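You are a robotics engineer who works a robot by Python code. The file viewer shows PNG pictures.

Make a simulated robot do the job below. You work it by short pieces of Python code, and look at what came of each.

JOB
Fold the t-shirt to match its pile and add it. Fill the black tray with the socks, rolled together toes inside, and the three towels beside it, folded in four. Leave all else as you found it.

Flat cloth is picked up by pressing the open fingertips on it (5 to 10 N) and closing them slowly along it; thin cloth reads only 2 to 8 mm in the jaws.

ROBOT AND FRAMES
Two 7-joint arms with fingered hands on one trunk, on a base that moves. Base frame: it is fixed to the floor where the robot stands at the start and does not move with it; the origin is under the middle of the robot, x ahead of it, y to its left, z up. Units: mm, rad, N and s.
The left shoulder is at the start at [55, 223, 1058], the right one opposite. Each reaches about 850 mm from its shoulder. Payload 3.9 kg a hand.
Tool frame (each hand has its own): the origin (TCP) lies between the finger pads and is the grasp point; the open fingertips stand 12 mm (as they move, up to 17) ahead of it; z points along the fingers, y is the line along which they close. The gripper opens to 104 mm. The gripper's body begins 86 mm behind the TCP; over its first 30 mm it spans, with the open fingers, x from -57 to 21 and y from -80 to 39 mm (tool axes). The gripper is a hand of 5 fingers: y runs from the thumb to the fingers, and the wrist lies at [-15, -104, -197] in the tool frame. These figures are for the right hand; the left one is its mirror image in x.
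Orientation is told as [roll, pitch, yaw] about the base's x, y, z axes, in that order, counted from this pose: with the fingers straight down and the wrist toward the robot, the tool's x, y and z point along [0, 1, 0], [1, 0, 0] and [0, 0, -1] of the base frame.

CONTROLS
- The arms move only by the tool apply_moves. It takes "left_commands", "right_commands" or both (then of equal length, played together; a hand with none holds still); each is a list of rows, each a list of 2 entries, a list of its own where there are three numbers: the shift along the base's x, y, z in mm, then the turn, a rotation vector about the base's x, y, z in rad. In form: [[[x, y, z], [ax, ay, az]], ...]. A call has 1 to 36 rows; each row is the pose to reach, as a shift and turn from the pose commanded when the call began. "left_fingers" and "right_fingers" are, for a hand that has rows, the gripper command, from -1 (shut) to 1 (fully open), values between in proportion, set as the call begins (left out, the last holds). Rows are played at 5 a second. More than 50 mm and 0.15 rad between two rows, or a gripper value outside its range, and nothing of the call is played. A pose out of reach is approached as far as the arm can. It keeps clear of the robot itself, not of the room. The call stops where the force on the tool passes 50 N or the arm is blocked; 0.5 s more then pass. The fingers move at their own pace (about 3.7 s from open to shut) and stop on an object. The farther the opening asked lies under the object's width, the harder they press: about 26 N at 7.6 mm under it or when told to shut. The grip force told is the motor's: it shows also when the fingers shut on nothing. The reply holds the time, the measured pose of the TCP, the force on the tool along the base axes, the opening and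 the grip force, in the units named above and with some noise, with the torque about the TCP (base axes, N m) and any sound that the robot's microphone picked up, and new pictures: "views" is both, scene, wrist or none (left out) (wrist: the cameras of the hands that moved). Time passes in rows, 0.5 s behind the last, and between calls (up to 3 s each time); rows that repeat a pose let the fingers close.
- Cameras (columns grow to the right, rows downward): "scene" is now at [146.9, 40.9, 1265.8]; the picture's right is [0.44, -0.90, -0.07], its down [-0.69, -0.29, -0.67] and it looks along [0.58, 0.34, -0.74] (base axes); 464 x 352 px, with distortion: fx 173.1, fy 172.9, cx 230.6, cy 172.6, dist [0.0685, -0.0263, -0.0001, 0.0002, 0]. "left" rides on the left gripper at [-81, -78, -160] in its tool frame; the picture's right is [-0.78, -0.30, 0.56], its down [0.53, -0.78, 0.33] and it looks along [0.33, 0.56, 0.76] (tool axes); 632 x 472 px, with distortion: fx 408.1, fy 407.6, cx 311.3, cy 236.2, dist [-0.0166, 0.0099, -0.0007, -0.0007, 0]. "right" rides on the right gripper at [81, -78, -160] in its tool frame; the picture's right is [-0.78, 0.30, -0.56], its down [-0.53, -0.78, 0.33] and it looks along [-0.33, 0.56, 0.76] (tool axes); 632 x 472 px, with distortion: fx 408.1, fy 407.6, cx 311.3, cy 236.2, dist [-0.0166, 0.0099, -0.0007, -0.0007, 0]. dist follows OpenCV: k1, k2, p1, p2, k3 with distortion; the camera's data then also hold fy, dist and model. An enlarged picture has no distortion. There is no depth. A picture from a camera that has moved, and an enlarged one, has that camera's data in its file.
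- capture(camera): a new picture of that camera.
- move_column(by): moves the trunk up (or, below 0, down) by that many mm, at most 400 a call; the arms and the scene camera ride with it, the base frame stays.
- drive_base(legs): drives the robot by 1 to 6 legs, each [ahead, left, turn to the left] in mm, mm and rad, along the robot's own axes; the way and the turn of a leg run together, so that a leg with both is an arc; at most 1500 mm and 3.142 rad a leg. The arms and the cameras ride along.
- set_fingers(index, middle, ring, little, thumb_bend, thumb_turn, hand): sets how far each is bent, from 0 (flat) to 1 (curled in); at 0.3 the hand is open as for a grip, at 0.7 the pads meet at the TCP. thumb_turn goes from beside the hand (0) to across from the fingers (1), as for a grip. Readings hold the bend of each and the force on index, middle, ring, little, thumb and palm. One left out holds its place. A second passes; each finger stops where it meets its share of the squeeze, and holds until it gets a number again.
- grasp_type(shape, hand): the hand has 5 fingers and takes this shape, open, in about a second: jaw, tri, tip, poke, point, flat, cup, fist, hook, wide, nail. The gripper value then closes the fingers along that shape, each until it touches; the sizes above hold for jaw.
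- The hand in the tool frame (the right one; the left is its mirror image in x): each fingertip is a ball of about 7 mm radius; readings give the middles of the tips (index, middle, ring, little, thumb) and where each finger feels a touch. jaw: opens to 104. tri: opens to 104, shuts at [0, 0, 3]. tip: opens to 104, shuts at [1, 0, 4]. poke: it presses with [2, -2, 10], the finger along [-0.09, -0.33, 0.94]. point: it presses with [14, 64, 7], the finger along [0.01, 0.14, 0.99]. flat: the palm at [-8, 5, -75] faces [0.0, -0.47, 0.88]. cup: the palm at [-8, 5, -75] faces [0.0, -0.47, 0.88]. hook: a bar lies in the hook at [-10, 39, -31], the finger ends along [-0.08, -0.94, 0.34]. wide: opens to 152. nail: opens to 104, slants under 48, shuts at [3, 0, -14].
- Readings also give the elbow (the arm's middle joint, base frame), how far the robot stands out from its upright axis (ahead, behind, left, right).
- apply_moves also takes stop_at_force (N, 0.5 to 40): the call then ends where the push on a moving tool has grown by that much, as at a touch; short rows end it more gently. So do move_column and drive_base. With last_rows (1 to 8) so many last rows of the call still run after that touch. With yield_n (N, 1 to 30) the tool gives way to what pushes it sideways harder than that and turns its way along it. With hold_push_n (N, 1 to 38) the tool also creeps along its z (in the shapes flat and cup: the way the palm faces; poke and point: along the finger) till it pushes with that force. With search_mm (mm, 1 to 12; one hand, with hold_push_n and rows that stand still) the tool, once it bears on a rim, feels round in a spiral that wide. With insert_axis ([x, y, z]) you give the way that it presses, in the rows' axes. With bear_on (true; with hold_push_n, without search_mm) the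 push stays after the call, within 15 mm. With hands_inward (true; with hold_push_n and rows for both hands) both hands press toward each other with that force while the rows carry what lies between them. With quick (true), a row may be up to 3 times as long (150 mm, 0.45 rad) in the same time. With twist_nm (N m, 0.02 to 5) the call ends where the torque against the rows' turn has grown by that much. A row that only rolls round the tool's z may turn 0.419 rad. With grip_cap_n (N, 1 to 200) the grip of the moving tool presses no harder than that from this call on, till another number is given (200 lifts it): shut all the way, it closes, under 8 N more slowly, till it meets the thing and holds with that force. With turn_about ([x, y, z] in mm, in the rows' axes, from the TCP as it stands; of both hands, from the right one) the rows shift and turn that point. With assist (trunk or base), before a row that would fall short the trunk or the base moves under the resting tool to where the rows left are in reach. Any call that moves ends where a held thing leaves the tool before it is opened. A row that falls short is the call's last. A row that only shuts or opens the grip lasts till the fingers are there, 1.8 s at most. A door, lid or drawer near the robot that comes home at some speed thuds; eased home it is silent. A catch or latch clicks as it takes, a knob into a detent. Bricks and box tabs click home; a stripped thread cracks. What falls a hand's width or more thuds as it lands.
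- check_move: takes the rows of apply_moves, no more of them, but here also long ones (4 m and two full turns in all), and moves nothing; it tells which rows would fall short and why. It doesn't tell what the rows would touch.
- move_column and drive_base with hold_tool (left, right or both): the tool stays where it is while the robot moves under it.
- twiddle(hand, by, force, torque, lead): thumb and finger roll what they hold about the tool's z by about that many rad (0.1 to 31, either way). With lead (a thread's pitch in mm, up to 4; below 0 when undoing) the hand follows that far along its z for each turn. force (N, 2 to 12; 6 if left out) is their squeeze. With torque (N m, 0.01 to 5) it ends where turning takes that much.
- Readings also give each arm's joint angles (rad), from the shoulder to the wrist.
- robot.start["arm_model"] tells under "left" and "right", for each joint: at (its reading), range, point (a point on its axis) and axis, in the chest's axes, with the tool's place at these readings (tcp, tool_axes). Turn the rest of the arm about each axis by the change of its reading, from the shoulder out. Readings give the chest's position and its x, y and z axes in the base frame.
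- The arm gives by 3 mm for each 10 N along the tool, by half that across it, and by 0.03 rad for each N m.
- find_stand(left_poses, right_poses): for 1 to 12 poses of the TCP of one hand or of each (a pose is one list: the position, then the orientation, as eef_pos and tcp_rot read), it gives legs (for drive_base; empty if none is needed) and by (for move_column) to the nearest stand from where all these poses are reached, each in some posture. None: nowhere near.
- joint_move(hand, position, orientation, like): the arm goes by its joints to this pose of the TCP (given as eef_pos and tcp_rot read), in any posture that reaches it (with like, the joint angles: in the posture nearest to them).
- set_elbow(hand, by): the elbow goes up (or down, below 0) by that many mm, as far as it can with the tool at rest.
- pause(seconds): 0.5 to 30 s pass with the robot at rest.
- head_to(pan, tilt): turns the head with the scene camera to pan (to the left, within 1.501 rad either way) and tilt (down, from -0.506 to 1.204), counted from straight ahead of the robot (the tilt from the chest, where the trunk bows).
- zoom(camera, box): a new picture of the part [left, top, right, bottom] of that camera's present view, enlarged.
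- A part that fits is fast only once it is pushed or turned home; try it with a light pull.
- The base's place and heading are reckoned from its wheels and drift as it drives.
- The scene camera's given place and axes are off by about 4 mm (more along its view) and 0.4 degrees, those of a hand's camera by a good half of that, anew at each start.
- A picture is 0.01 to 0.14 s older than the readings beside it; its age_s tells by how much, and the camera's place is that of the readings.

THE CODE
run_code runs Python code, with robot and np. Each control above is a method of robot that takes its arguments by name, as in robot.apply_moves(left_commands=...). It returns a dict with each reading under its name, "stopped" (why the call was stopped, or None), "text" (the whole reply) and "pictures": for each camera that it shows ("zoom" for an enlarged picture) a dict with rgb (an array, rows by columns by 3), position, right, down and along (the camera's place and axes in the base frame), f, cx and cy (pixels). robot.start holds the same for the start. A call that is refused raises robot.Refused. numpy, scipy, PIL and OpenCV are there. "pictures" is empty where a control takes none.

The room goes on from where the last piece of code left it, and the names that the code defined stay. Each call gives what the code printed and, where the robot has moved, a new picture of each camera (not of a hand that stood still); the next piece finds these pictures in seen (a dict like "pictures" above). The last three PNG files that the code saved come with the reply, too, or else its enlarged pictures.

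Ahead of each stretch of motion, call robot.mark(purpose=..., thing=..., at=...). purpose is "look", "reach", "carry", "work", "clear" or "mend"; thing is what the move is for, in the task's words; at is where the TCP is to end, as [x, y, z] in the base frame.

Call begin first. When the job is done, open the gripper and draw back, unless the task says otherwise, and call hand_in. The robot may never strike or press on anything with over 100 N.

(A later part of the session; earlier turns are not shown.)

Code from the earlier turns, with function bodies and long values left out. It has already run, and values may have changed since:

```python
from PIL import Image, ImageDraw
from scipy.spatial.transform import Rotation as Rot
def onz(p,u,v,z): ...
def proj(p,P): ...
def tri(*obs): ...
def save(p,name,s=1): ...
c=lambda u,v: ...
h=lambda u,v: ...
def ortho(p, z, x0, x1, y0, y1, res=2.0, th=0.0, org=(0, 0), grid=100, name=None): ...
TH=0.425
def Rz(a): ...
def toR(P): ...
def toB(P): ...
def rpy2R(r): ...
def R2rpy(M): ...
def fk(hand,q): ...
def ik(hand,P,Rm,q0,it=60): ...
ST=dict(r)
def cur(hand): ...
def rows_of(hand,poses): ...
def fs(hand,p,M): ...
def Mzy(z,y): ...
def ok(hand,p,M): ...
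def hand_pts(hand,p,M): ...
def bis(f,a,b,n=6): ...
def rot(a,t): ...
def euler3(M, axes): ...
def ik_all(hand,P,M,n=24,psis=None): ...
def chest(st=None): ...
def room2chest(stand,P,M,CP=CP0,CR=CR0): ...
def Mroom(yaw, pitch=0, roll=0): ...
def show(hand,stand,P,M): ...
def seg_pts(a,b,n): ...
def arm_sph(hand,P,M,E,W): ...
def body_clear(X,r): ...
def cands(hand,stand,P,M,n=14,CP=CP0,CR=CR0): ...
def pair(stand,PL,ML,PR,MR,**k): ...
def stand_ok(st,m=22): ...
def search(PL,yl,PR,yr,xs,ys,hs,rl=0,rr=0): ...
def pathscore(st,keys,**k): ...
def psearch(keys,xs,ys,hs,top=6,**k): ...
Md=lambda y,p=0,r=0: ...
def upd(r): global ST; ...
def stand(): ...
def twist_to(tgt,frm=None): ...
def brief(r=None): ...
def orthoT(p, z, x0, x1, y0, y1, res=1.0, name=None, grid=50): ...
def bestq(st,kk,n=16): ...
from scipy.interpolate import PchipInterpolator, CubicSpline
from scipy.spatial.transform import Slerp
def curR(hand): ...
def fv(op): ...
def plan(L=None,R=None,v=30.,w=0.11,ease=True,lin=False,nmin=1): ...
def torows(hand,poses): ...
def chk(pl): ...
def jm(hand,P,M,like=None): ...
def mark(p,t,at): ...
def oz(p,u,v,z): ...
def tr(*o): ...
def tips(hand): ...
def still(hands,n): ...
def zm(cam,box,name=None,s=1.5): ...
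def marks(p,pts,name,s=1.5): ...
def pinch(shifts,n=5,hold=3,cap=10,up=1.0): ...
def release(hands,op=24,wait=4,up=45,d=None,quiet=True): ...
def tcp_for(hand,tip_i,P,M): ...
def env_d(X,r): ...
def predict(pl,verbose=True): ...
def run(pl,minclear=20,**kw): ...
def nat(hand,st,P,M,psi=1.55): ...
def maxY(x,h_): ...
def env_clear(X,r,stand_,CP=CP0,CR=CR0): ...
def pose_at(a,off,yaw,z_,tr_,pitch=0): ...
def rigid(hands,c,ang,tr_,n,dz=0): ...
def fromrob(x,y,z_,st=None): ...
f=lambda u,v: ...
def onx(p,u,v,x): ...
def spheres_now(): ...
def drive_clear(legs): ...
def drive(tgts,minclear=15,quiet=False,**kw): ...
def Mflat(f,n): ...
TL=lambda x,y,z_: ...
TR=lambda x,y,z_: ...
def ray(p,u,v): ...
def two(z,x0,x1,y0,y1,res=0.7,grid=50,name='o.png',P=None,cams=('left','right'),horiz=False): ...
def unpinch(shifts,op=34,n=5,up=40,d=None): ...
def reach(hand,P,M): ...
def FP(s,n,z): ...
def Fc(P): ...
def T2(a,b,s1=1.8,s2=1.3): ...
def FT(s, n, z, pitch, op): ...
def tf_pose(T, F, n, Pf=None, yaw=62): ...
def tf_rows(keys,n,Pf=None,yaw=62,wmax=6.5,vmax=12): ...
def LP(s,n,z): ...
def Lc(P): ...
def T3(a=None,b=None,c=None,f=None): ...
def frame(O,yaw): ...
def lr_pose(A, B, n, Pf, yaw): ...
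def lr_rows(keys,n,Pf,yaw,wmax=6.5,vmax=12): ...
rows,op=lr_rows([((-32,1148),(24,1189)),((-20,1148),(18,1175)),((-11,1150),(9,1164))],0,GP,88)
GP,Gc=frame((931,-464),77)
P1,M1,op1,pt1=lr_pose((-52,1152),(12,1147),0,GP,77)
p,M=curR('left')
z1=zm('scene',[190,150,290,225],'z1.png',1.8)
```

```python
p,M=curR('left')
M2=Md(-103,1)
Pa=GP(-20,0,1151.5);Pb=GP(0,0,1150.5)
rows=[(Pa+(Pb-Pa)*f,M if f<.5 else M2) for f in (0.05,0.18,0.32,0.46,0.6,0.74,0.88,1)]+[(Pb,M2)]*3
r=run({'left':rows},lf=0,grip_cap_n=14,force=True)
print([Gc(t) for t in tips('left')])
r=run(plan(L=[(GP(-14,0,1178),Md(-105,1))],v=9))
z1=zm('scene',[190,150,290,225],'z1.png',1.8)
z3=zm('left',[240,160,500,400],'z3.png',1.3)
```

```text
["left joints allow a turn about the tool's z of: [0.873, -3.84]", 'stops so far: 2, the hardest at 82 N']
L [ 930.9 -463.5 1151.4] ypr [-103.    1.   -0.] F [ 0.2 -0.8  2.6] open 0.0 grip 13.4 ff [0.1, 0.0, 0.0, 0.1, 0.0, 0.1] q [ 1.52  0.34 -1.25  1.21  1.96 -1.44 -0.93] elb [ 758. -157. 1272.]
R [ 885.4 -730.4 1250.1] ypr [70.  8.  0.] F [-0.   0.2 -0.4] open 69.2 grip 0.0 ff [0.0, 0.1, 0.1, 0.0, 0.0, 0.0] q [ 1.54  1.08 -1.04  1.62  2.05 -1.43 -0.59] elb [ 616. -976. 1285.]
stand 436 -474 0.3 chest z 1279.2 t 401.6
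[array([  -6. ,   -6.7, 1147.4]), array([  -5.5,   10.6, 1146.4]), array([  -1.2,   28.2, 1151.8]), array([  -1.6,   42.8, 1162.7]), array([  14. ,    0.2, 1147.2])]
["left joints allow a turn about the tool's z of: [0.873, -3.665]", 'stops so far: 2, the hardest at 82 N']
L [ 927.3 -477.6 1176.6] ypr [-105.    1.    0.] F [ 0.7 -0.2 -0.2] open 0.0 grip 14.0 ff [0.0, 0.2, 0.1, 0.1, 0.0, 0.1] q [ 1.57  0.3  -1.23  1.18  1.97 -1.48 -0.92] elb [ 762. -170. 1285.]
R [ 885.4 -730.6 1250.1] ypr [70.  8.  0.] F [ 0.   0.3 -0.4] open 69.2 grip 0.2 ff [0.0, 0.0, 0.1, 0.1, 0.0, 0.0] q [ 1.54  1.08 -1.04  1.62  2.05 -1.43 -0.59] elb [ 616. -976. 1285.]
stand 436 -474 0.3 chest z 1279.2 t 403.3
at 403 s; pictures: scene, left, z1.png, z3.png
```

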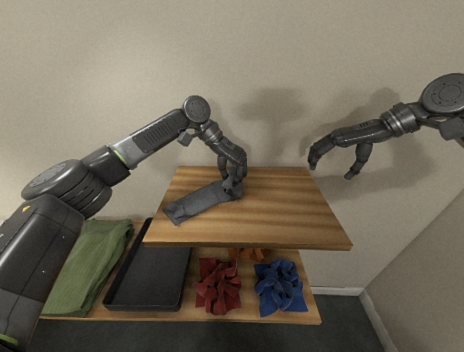

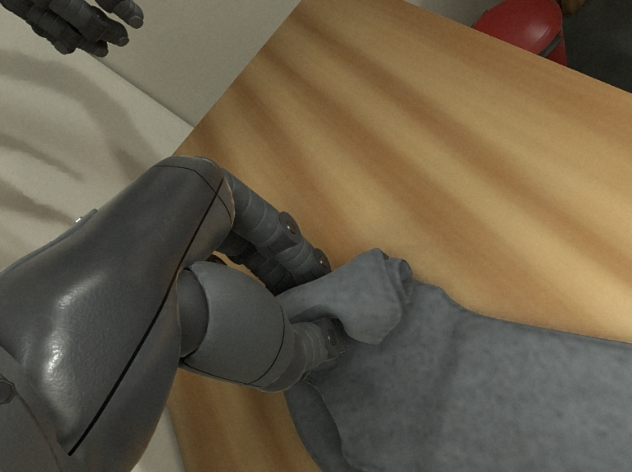

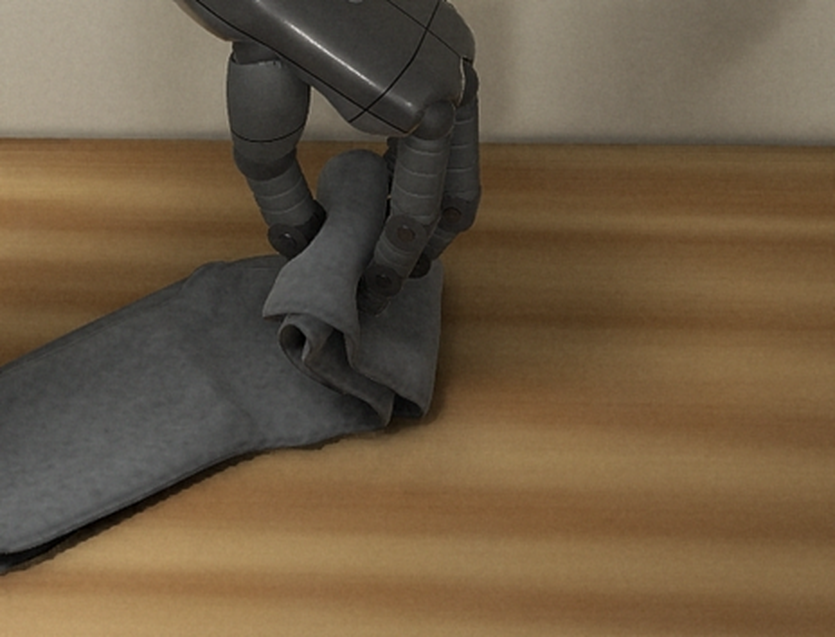

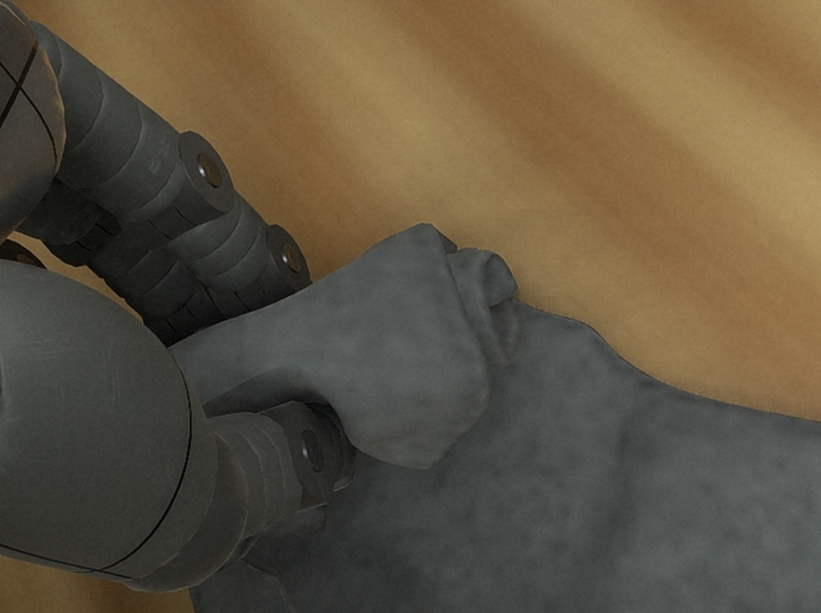

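```python
print('outer crease near',oz(z1,425/1.8,416/1.8,1136),'far',oz(z1,442/1.8,265/1.8,1142),'inner near',oz(z1,386/1.8,425/1.8,1137))
zs=zm('scene',[150,160,270,240])
a=ortho(zs,1137,770,1030,-660,-250,res=0.5,th=TH,grid=25)
b=ortho(seen['left'],1137,770,1030,-660,-250,res=0.5,th=TH,grid=25)
Image.fromarray(np.vstack([a,b])).save('o.png')
z2=zm('right',[150,0,350,160],'z2.png',1.3)
```

```text
outer crease near [ 897.3 -502.3 1136. ] far [ 977.6 -512.3 1142. ] inner near [ 891.7 -488.1 1137. ]
at 403 s; pictures: o.png, z2.png
```

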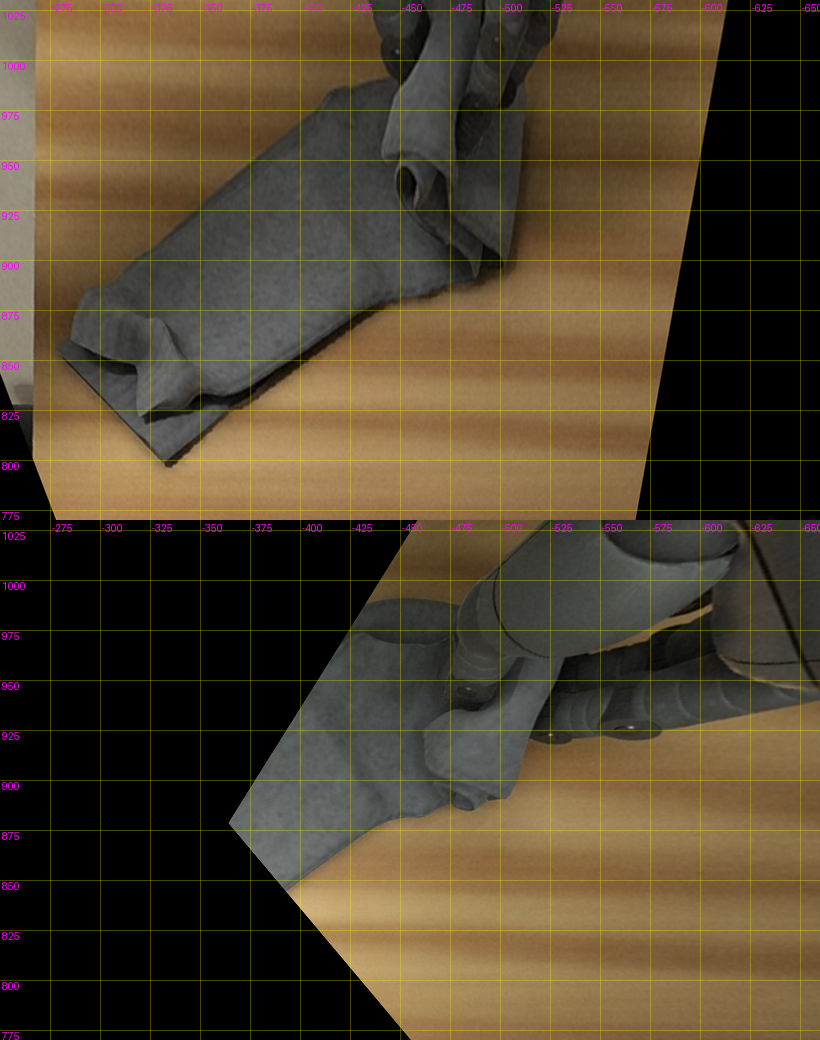

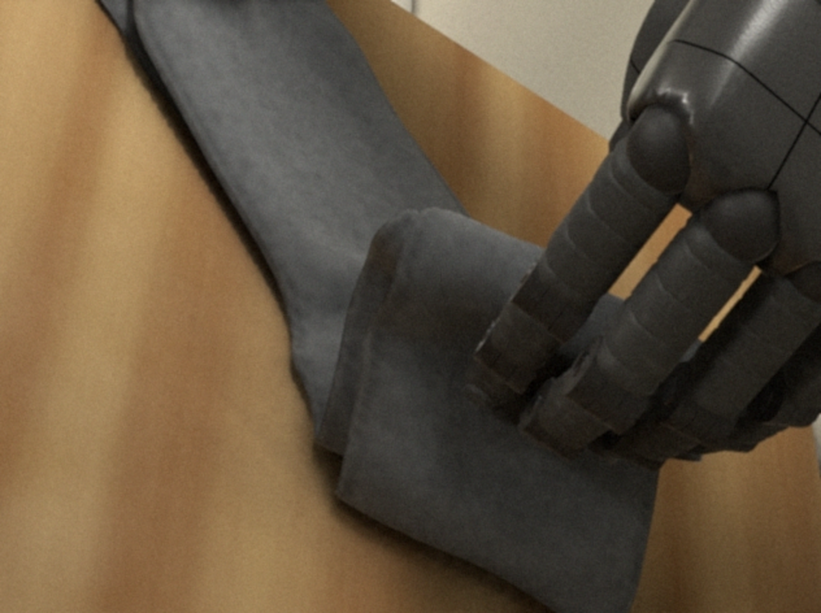

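```python
pl=plan(L=[((923,-530,1180),Md(-102,3)),((916,-580,1170),Md(-100,10))],v=14)
print(chk(pl)[:2]);predict(pl)
pl2=plan(L=[((923,-530,1180),Md(-102,3)),((916,-580,1170),Md(-100,10)),((920,-560,1152),Md(-100,35))],v=14)
print(chk(pl2)[:2]);predict(pl2)
mark('mend','toes of both socks, to a tight start',(916,-580,1170))
r=run(pl)
z1=zm('scene',[200,150,300,225],'z1.png',1.8)
z3=zm('left',[240,160,500,400],'z3.png',1.3)
```

```text
['every row is in reach']
pred left {} elbow end [ 771. -220. 1266.] q [ 1.51  0.15 -1.22  1.16  1.94 -1.26 -0.8 ]
['every row is in reach']
pred left {'upper': (31, 12)} elbow end [ 747. -175. 1178.] q [ 1.21  0.29 -1.01  1.24  2.13 -1.13 -1.07]
["left joints allow a turn about the tool's z of: [0.698, -3.142]", 'stops so far: 2, the hardest at 82 N']
L [ 916.1 -580.4 1170.6] ypr [-100.   10.    0.] F [ 0.7 -0.3 -0.2] open 0.4 grip 13.9 ff [0.0, 0.0, 0.0, 0.1, 0.1, 0.0] q [ 1.51  0.15 -1.22  1.16  1.94 -1.26 -0.79] elb [ 770. -218. 1266.]
R [ 885.3 -730.4 1250.1] ypr [70.  8.  0.] F [-0.1 -0.  -0.2] open 69.2 grip 0.2 ff [0.1, 0.0, 0.1, 0.0, 0.1, 0.0] q [ 1.54  1.08 -1.04  1.62  2.05 -1.43 -0.59] elb [ 616. -976. 1285.]
stand 436 -474 0.3 chest z 1279.4 t 405.5
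at 406 s; pictures: scene, left, z1.png, z3.png
```

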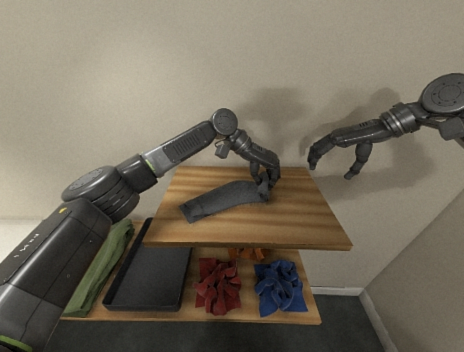

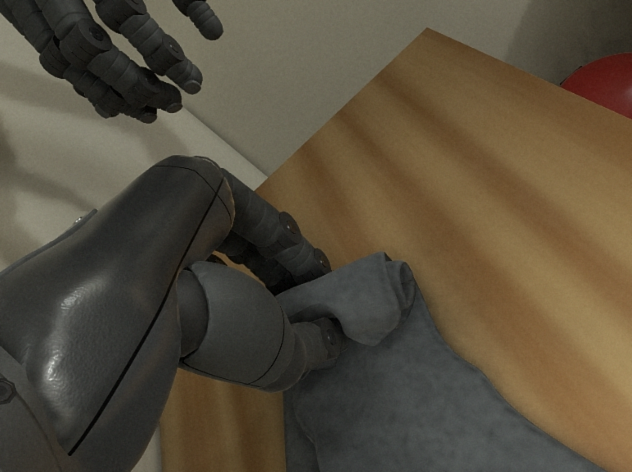

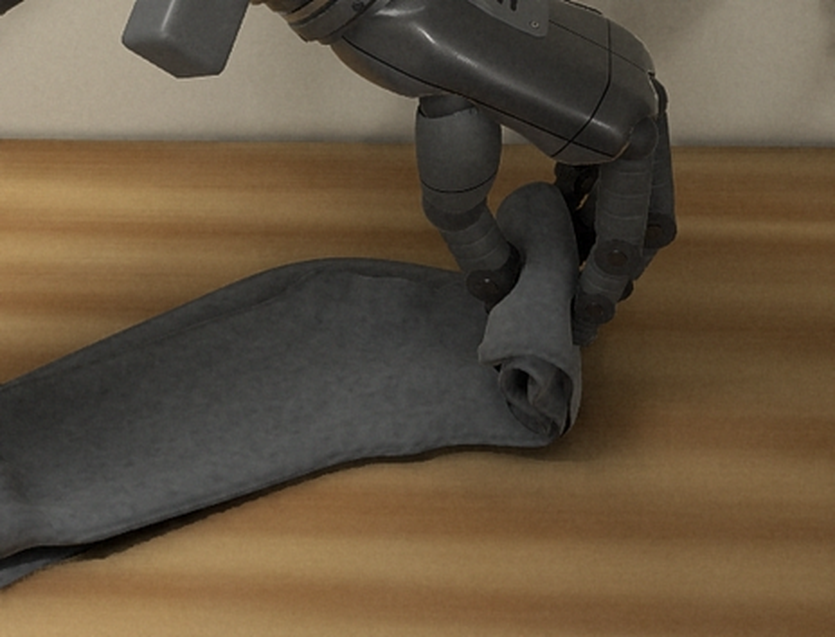

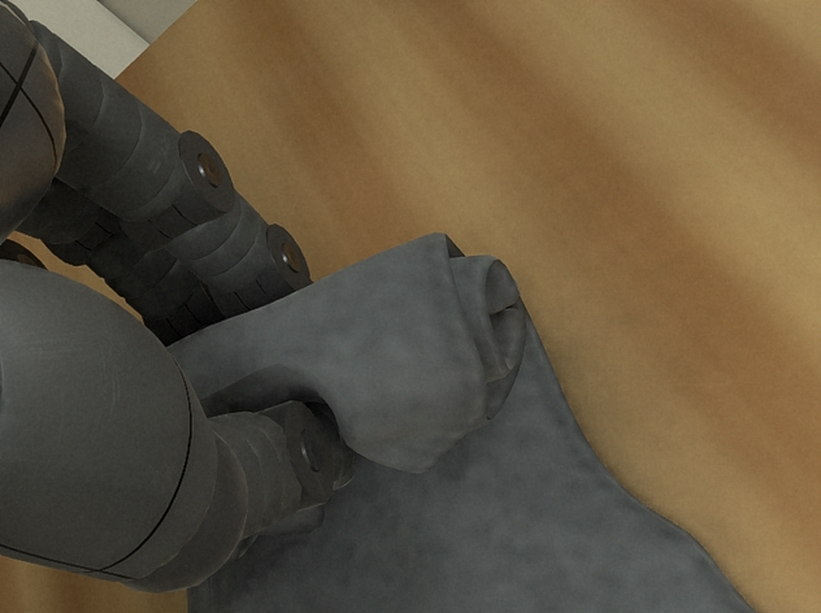

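```python
mark('work','roll the socks',(919,-558,1153))
pl=plan(L=[((917,-576,1166),Md(-99,28)),((919,-558,1154),Md(-97,40))],v=8,w=0.1)
print(predict(pl))
r=run(pl,stop_at_force=8)
print(tips('left'))
z1=zm('scene',[200,150,300,225],'z1.png',1.8)
z2=zm('right',[150,60,350,220],'z2.png',1.3)
```

```text
pred left {'upper': (17, 7), 'bracket': (51, 7)} elbow end [ 737. -164. 1160.] q [ 1.14  0.32 -0.96  1.3   2.14 -1.05 -1.08]
{'left': {'upper': (17, 7), 'bracket': (51, 7)}}
{'left': {'upper': (17, 7), 'bracket': (51, 7)}}
Traceback (most recent call last):
  File "code139", line 4, in <module>
    r=run(pl,stop_at_force=8)
  File "code56", line 31, in run
    if any(bad.values()): print(res); raise RuntimeError('too close')
                                      ^^^^^^^^^^^^^^^^^^^^^^^^^^^^^^^
RuntimeError: too close
at 406 s; pictures: none, as the robot has not moved
```

```python
r=upd(robot.set_elbow(hand='left',by=45));brief(r)
pl=plan(L=[((917,-576,1166),Md(-99,28)),((919,-558,1154),Md(-97,40))],v=8,w=0.1)
print(predict(pl))
r=run(pl,stop_at_force=8)
print(tips('left'))
z1=zm('scene',[200,150,300,225],'z1.png',1.8)
z2=zm('right',[150,60,350,220],'z2.png',1.3)
```

```text
['stops so far: 2, the hardest at 82 N']
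L [ 916.4 -580.6 1170.3] ypr [-100.   10.    0.] F [ 0.4 -0.1 -0.3] open 0.4 grip 13.9 ff [0.1, 0.0, 0.0, 0.0, 0.1, 0.0] q [ 1.66  0.18 -1.5   1.16  2.22 -1.11 -0.88] elb [ 767. -209. 1312.]
R [ 885.5 -730.5 1250. ] ypr [70.  8.  0.] F [-0.5 -0.1  0. ] open 69.2 grip 0.1 ff [0.1, 0.0, 0.0, 0.0, 0.0, 0.0] q [ 1.54  1.08 -1.04  1.62  2.05 -1.43 -0.59] elb [ 616. -976. 1285.]
stand 436 -474 0.3 chest z 1279.4 t 406.7
pred left {'upper': (45, 7)} elbow end [ 744. -144. 1201.] q [ 1.29  0.39 -1.23  1.3   2.43 -0.93 -1.21]
{'left': {'upper': (45, 7)}}
["left joints allow a turn about the tool's z of: [1.92, -1.571]", 'stops so far: 2, the hardest at 82 N']
L [ 919.2 -557.7 1154.1] ypr [-97.  40.   0.] F [ 0.9 -0.7  0.7] open 0.4 grip 14.3 ff [0.1, 0.0, 0.0, 0.0, 0.0, 0.0] q [ 1.29  0.39 -1.22  1.3   2.41 -0.92 -1.2 ] elb [ 743. -142. 1200.]
R [ 885.2 -730.6 1250.1] ypr [70.  8.  0.] F [-0.4  0.2 -0.3] open 69.2 grip 0.0 ff [0.0, 0.0, 0.0, 0.0, 0.0, 0.1] q [ 1.54  1.08 -1.04  1.62  2.05 -1.43 -0.59] elb [ 616. -976. 1285.]
stand 436 -474 0.3 chest z 1279.4 t 409.1
[[ 911.8 -566.4 1155.2]
 [ 928.5 -568.  1154.8]
 [ 946.9 -562.2 1154. ]
 [ 963.2 -556.1 1164.4]
 [ 920.  -550.1 1143.8]]
at 411 s; pictures: scene, left, z1.png, z2.png
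```

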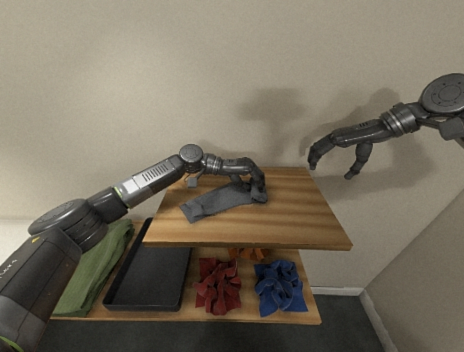

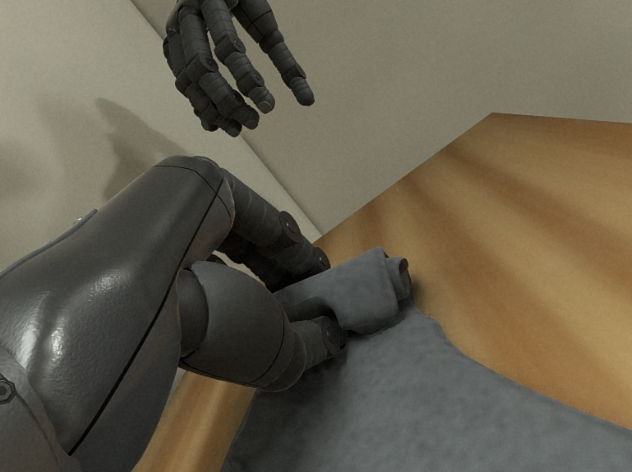

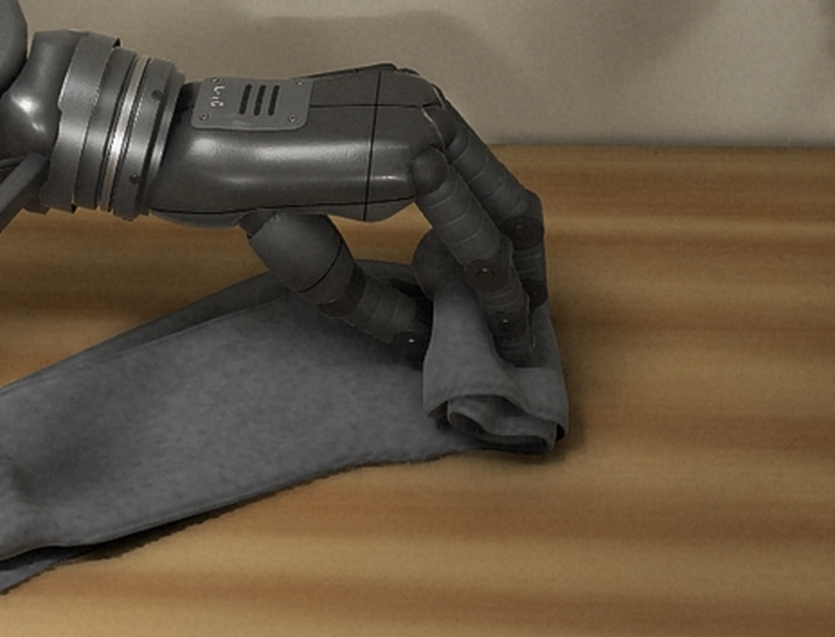

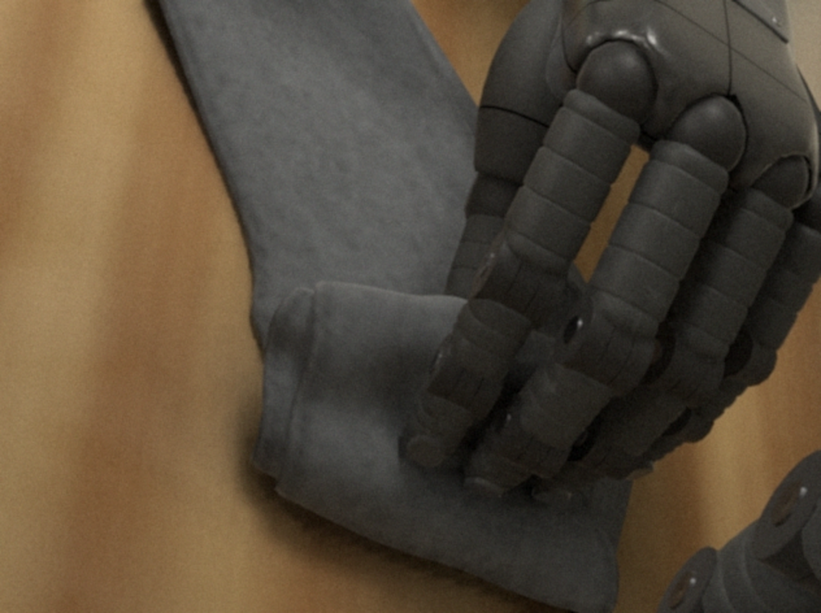

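```python
GP,Gc=frame((920,-558),83)
print([Gc(t) for t in tips('left')])
rows,op=lr_rows([((-9.5,1155),(8,1144)),((-10,1156),(22,1145)),((-11,1158),(42,1148)),((-16,1178),(46,1172)),((-30,1196),(36,1200))],-1,GP,83)
print(len(rows),op)
mark('reach','roll of socks',rows[-1][0])
r=run({'left':rows},lf=op)
z1=zm('scene',[215,160,295,220],'z1.png',1.8)
z2=zm('right',[150,60,350,220],'z2.png',1.3)
z3=zm('left',[240,160,500,400],'z3.png',1.3)
```

```text
[array([  -9.3,   -7.1, 1155.2]), array([  -8.9,    9.7, 1154.8]), array([  -0.9,   27.2, 1154. ]), array([   7.2,   42.6, 1164.4]), array([   7.8,   -1. , 1143.8])]
10 51.52110101926616
Traceback (most recent call last):
  File "code141", line 6, in <module>
    r=run({'left':rows},lf=op)
  File "code56", line 32, in run
    return _run(pl,**kw)
  File "code18", line 51, in run
    r=upd(robot.apply_moves(**a,**kw))
          ~~~~~~~~~~~~~~~~~^^^^^^^^^^
Refused: row 1 steps farther than a row can; nothing moved
at 413 s; pictures: scene
```

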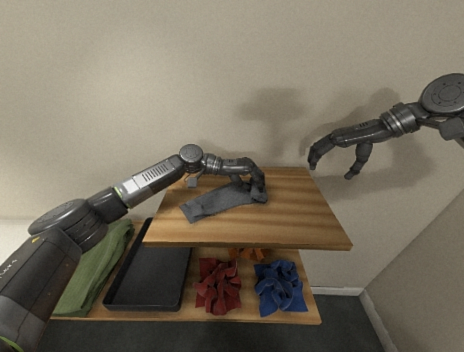

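```python
def key_rows(hand,keys,n,Pf,yaw,wmax=6.5,vmax=12,first_cur=True):
    pf=lr_pose if hand=='left' else tf_pose
    info=[pf(a,b,n if np.isscalar(n) else n[i],Pf,yaw if np.isscalar(yaw) else yaw[i]) for i,(a,b) in enumerate(keys)]
    P=[o[0] for o in info];Ms=[o[1] for o in info];ops=[o[2] for o in info]
    if first_cur: P[0],Ms[0]=curR(hand);ops[0]=ST[hand+'_opening']
    dt=[max(abs(ops[i+1]-ops[i])/5.6,np.degrees(np.linalg.norm(Rot.from_matrix(Ms[i+1]@Ms[i].T).as_rotvec()))/wmax,np.linalg.norm(P[i+1]-P[i])/vmax,.3) for i in range(len(P)-1)]
    T=np.r_[0,np.cumsum(dt)];N=int(np.ceil(T[-1]));s=np.linspace(0,T[-1],N+1)[1:]
    return list(zip(PchipInterpolator(T,np.array(P))(s),Slerp(T,Rot.from_matrix(Ms))(s).as_matrix())),ops[-1]
rows,op=key_rows('left',[((-9.5,1155),(8,1144)),((-10,1158),(22,1145)),((-11,1159),(42,1148)),((-16,1178),(46,1172)),((-30,1196),(36,1200))],-1,GP,83)
print(len(rows),op)
r=run({'left':rows},lf=op)
z1=zm('scene',[215,160,295,220],'z1.png',1.8)
z2=zm('right',[150,60,350,220],'z2.png',1.3)
z3=zm('left',[240,160,500,400],'z3.png',1.3)
```

```text
11 51.52110101926616
["left joints allow a turn about the tool's z of: [0.698, -2.094]", 'stops so far: 2, the hardest at 82 N']
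L [ 919.2 -554.2 1201. ] ypr [-97.  -3.  -0.] F [ 0.9 -0.1  0.1] open 52.5 grip 0.0 ff [0.1, 0.0, 0.0, 0.1, 0.0, 0.0] q [ 1.82  0.13 -1.58  1.1   2.18 -1.26 -0.75] elb [ 760. -224. 1360.]
R [ 885.7 -729.5 1250.1] ypr [70.  8.  0.] F [-0.2  0.2 -0.5] open 69.2 grip 0.0 ff [0.0, 0.0, 0.0, 0.1, 0.0, 0.0] q [ 1.54  1.08 -1.04  1.62  2.05 -1.44 -0.59] elb [ 616. -976. 1285.]
stand 436 -474 0.3 chest z 1278.8 t 420.2
at 420 s; pictures: scene, left, z1.png, z2.png, z3.png
```

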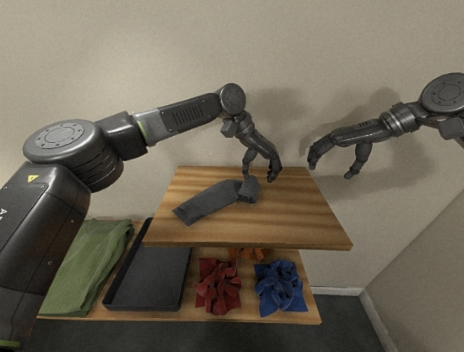

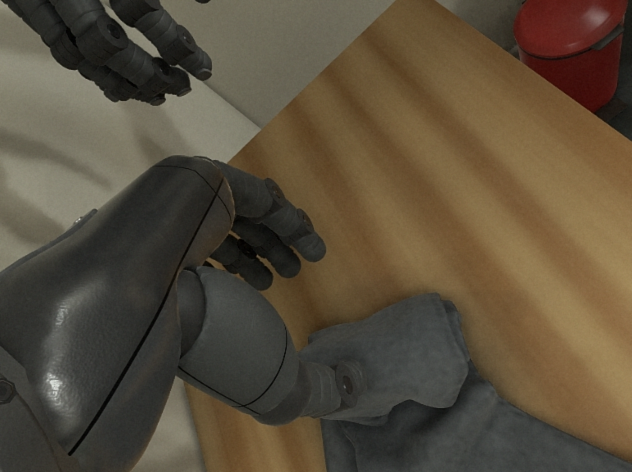

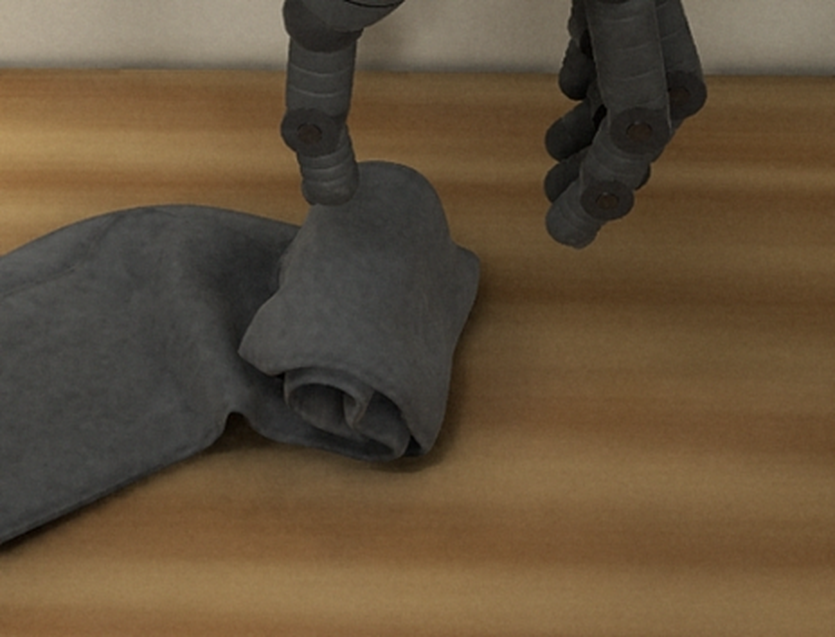

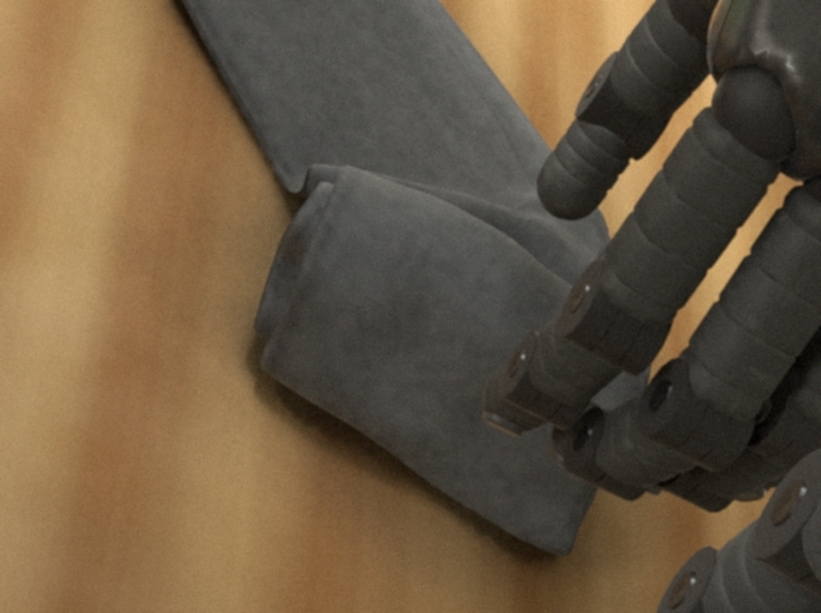

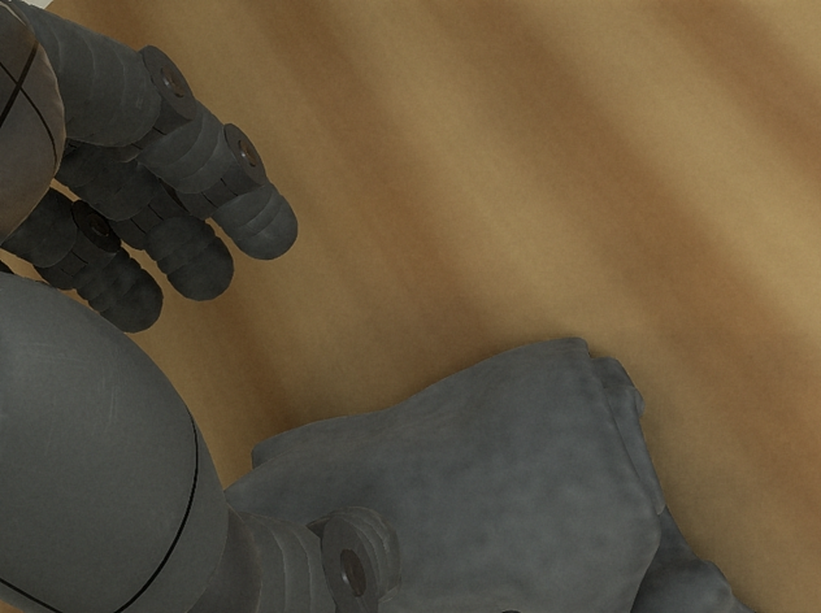

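```python
z3=zm('left',[270,270,530,470],'z3.png',1.3)
print('shoulder',T3((240,352),(345,167),(585,435),Gc))
print('crease near',T3((428,452),(264,370),(520,75),Gc))
print('crease far',T3((480,257),(568,553),None,Gc))
print('top near',T3((345,365),(312,255),None,Gc))
print('core front',T3((285,392),(322,183),None,Gc))
zs=zm('scene',[160,160,280,240])
a=ortho(zs,1137,770,1030,-660,-250,res=0.5,th=TH,grid=25)
b=ortho(robot.capture(camera='right')['pictures']['right'],1137,770,1030,-660,-250,res=0.5,th=TH,grid=25)
Image.fromarray(np.vstack([a,b])).save('o.png')
```

```text
shoulder (array([ 896.1, -491.8, 1155.6]), array([  62.8,  -31.8, 1155.6]), [3.9, 7.8, 4.7])
crease near (array([ 880.2, -547.1, 1135.1]), array([   6. ,  -40.8, 1135.1]), [2.2, 1.5, 1.2])
crease far (array([ 961.7, -571.6, 1139. ]), array([  -8.4,   43. , 1139. ]), [2.0, 2.0])
top near (array([ 886.3, -524. , 1156.6]), array([  29.6,  -37.6, 1156.6]), [6.5, 6.5])
core front (array([ 882.8, -505.3, 1156.4]), array([  47.8,  -43.3, 1156.4]), [1.2, 1.2])
at 420 s; pictures: z3.png, o.png
```

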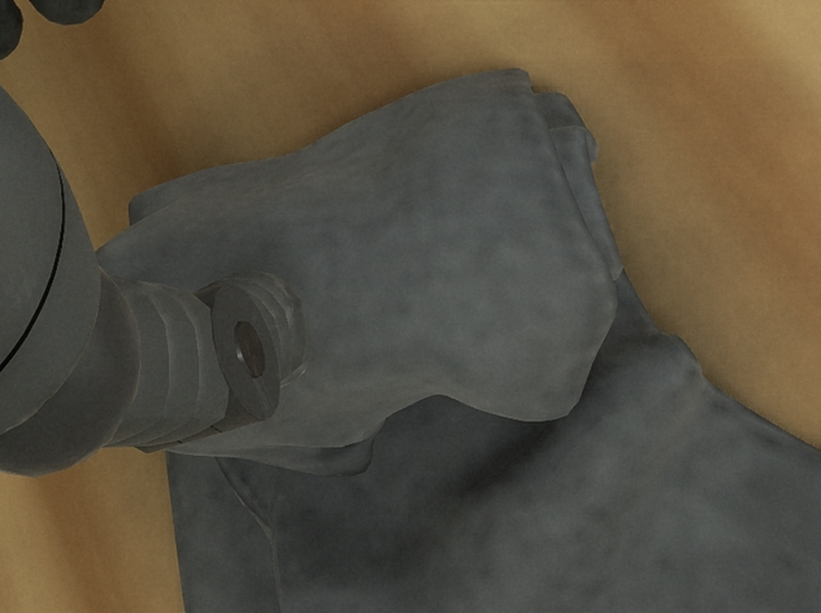

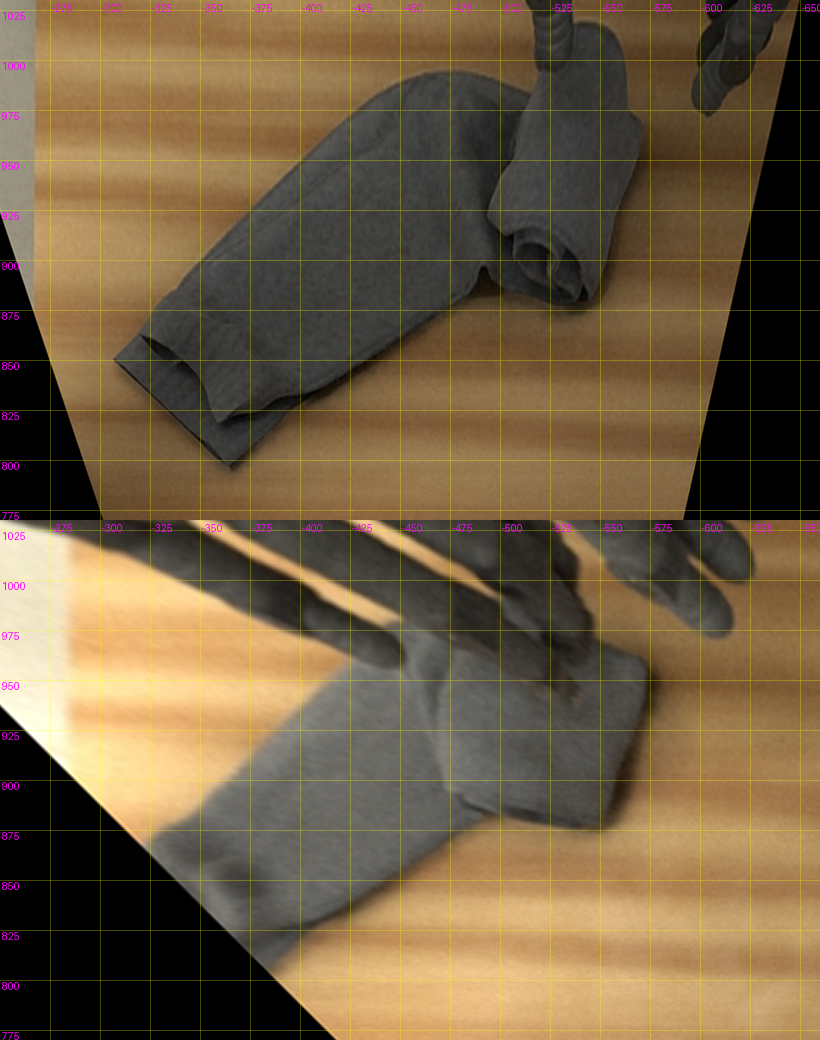

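```python
def LF(X,Y,z,yaw,pitch=-5):
    # pose that puts the left middle fingertip centre at (X,Y,z); yaw = rolling direction
    M=Md(yaw-180,pitch); return tcp_for('left',1,(X,Y,z),M),M
print(ST['left_fingertips'])
mark('work','roll the socks',LF(928,-464,1160,100)[0])
pl=plan(L=[LF(921,-556,1182,76),LF(923,-549,1166,76),LF(933,-517,1168,84),LF(933,-484,1165,95),LF(928,-464,1160,102)],v=9)
r=run(pl)
z1=zm('scene',[195,160,285,227],'z1.png',1.8)
z2=zm('right',[150,40,350,200],'z2.png',1.3)
z3=zm('left',[240,160,500,400],'z3.png',1.3)
```

```text
[[-5.9, 32.2, 4.2], [11.3, 33.2, 4.0], [27.1, 32.8, 0.4], [41.6, 34.9, -12.0], [-0.7, -33.8, 2.8]]
["left joints allow a turn about the tool's z of: [1.396, -3.491]", 'stops so far: 2, the hardest at 82 N']
L [ 910.  -435.3 1168. ] ypr [-78.  -5.   0.] F [ 0.4 -0.2  0.5] open 52.5 grip 0.0 ff [0.0, 0.0, 0.0, 0.1, 0.1, 0.1] q [ 1.86  0.52 -1.69  1.54  2.03 -1.08 -0.41] elb [ 725. -102. 1361.]
R [ 885.3 -730.4 1250.1] ypr [70.  8.  0.] F [ 0.   0.1 -0.5] open 69.2 grip 0.0 ff [0.0, 0.0, 0.0, 0.0, 0.1, 0.0] q [ 1.54  1.08 -1.04  1.62  2.05 -1.43 -0.59] elb [ 616. -976. 1285.]
stand 436 -474 0.3 chest z 1279.4 t 423.9
at 424 s; pictures: scene, left, z1.png, z2.png, z3.png
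```

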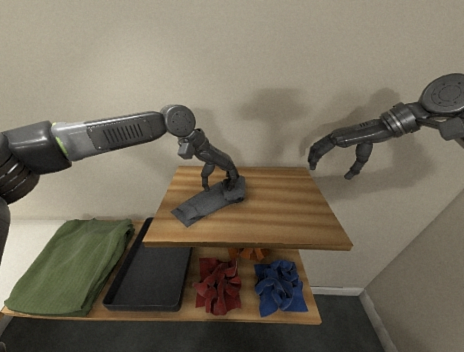

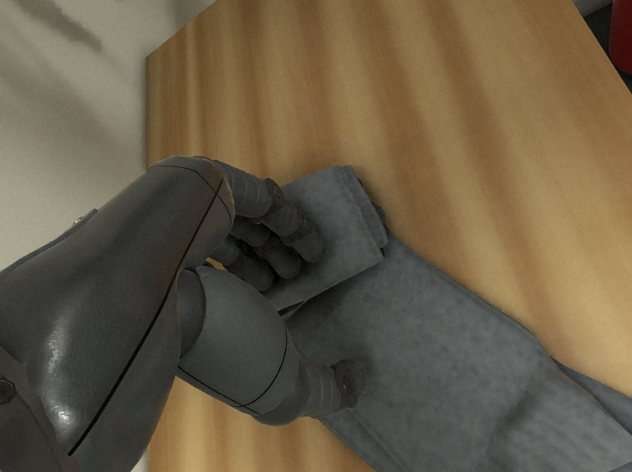

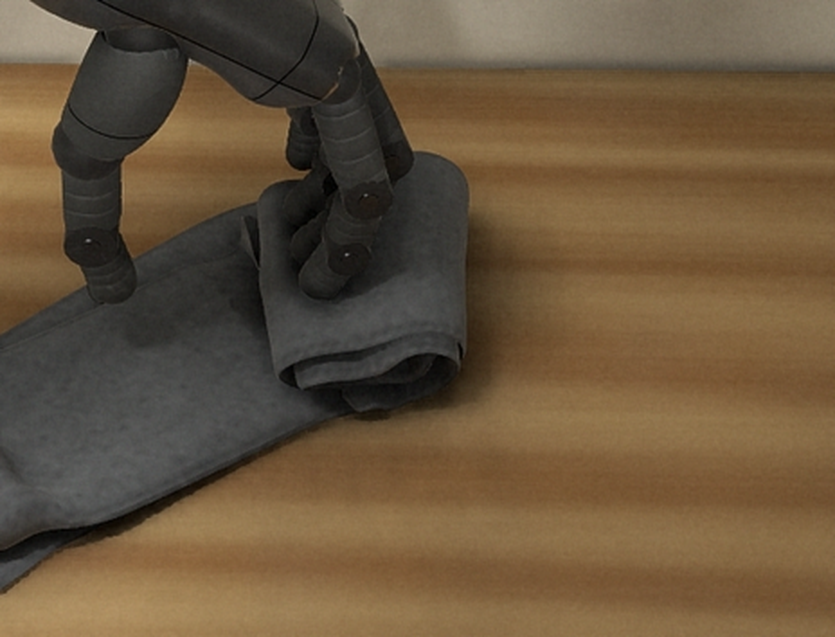

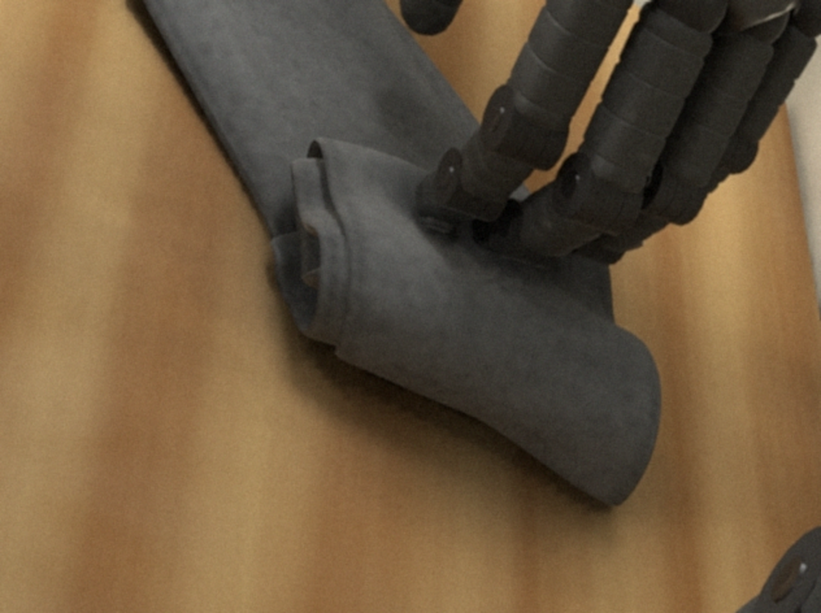

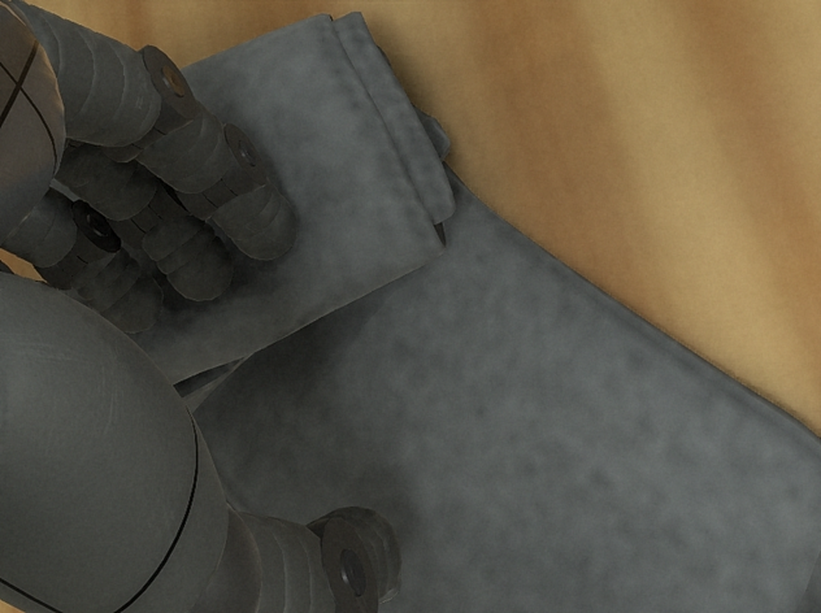

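```python
print('front near',T3((280,376),(312,147),(445,245),Gc))
print('rear near',T3((462,360),(335,352),(330,15),Gc))
print('top near inner',T3((410,350),(328,250),(385,70),Gc))
print('far rear',T3((468,190),(625,495),None,Gc))
print('far top',T3((420,152),(655,365),None,Gc))
for z in (1150,1160,1170): print('far front',oz(z1,260/1.8,195/1.8,z))
zs=zm('scene',[150,160,270,240])
a=ortho(zs,1137,770,1030,-620,-250,res=0.5,th=TH,grid=25)
b=ortho(seen['left'],1155,770,1030,-620,-250,res=0.5,th=TH,grid=25)
Image.fromarray(np.vstack([a,b])).save('o.png')
```

```text
front near (array([ 881.2, -456.1, 1146.9]), array([  96.4,  -50.9, 1146.9]), [2.0, 1.2, 1.4])
rear near (array([ 893.2, -516.8, 1143.2]), array([  37.6,  -31.6, 1143.2]), [3.9, 2.6, 2.4])
top near inner (array([ 884.2, -496.4, 1152.6]), array([  56.8,  -43. , 1152.6]), [3.8, 1.8, 3.6])
far rear (array([ 982. , -521.6, 1141.3]), array([  43.7,   57.1, 1141.3]), [3.1, 3.1])
far top (array([ 971.9, -502.3, 1168.1]), array([  61.6,   44.7, 1168.1]), [1.3, 1.3])
far front [ 972.4 -445.2 1150. ]
far front [ 959.6 -446.  1160. ]
far front [ 946.7 -446.8 1170. ]
at 424 s; pictures: o.png
```

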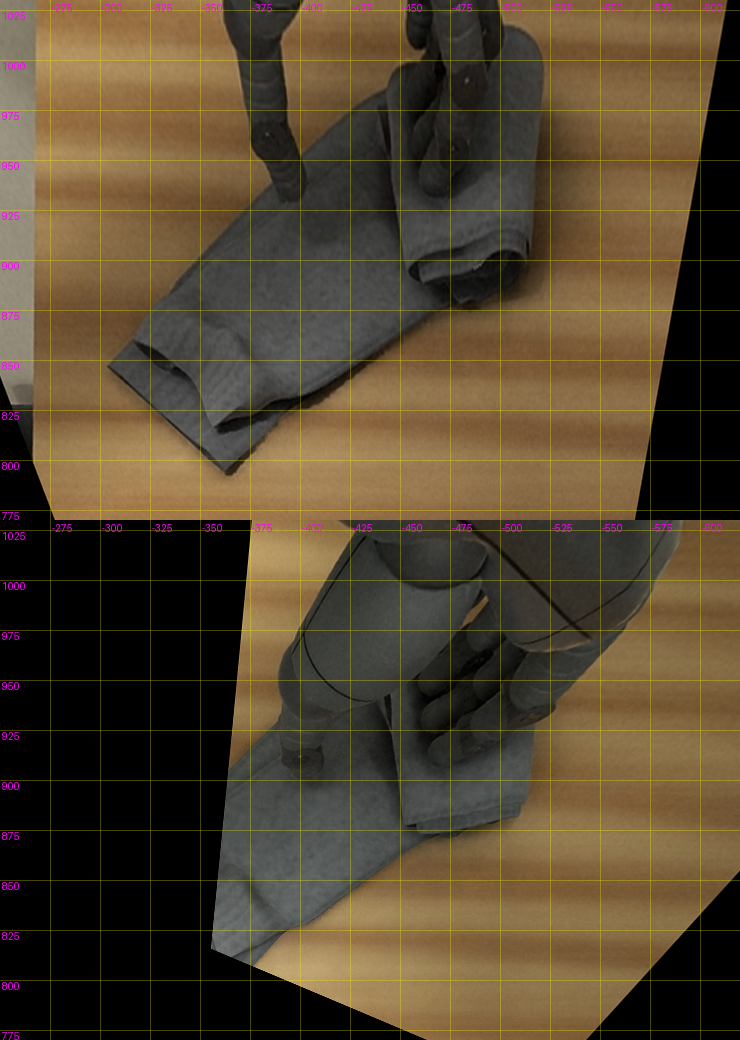

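```python
mark('work','roll the socks round the heel',LF(913,-420,1163,134)[0])
pl=plan(L=[LF(931,-470,1186,100),LF(941,-505,1192,93),LF(943,-508,1167,92),LF(946,-474,1168,105),LF(933,-442,1167,122),LF(914,-421,1163,135)],v=11)
r=run(pl)
z1=zm('scene',[180,160,270,227],'z1.png',1.8)
z2=zm('right',[130,10,330,170],'z2.png',1.3)
z3=zm('left',[240,130,500,370],'z3.png',1.3)
```

```text
["left joints allow a turn about the tool's z of: [2.793, -3.142]", 'stops so far: 2, the hardest at 82 N']
L [ 883.4 -406.1 1169.7] ypr [-45.  -5.   0.] F [ 0.5 -0.   0.6] open 52.5 grip 0.1 ff [0.0, 0.0, 0.0, 0.0, 0.0, 0.1] q [ 2.08  0.64 -1.91  1.87  1.72 -0.92  0.44] elb [ 685.  -68. 1407.]
R [ 885.5 -730.5 1250. ] ypr [70.  8.  0.] F [-0.2  0.5 -0.4] open 69.2 grip 0.1 ff [0.0, 0.0, 0.0, 0.0, 0.1, 0.1] q [ 1.54  1.08 -1.04  1.62  2.05 -1.43 -0.59] elb [ 616. -976. 1285.]
stand 436 -474 0.3 chest z 1279.4 t 428.1
at 428 s; pictures: scene, left, z1.png, z2.png, z3.png
```

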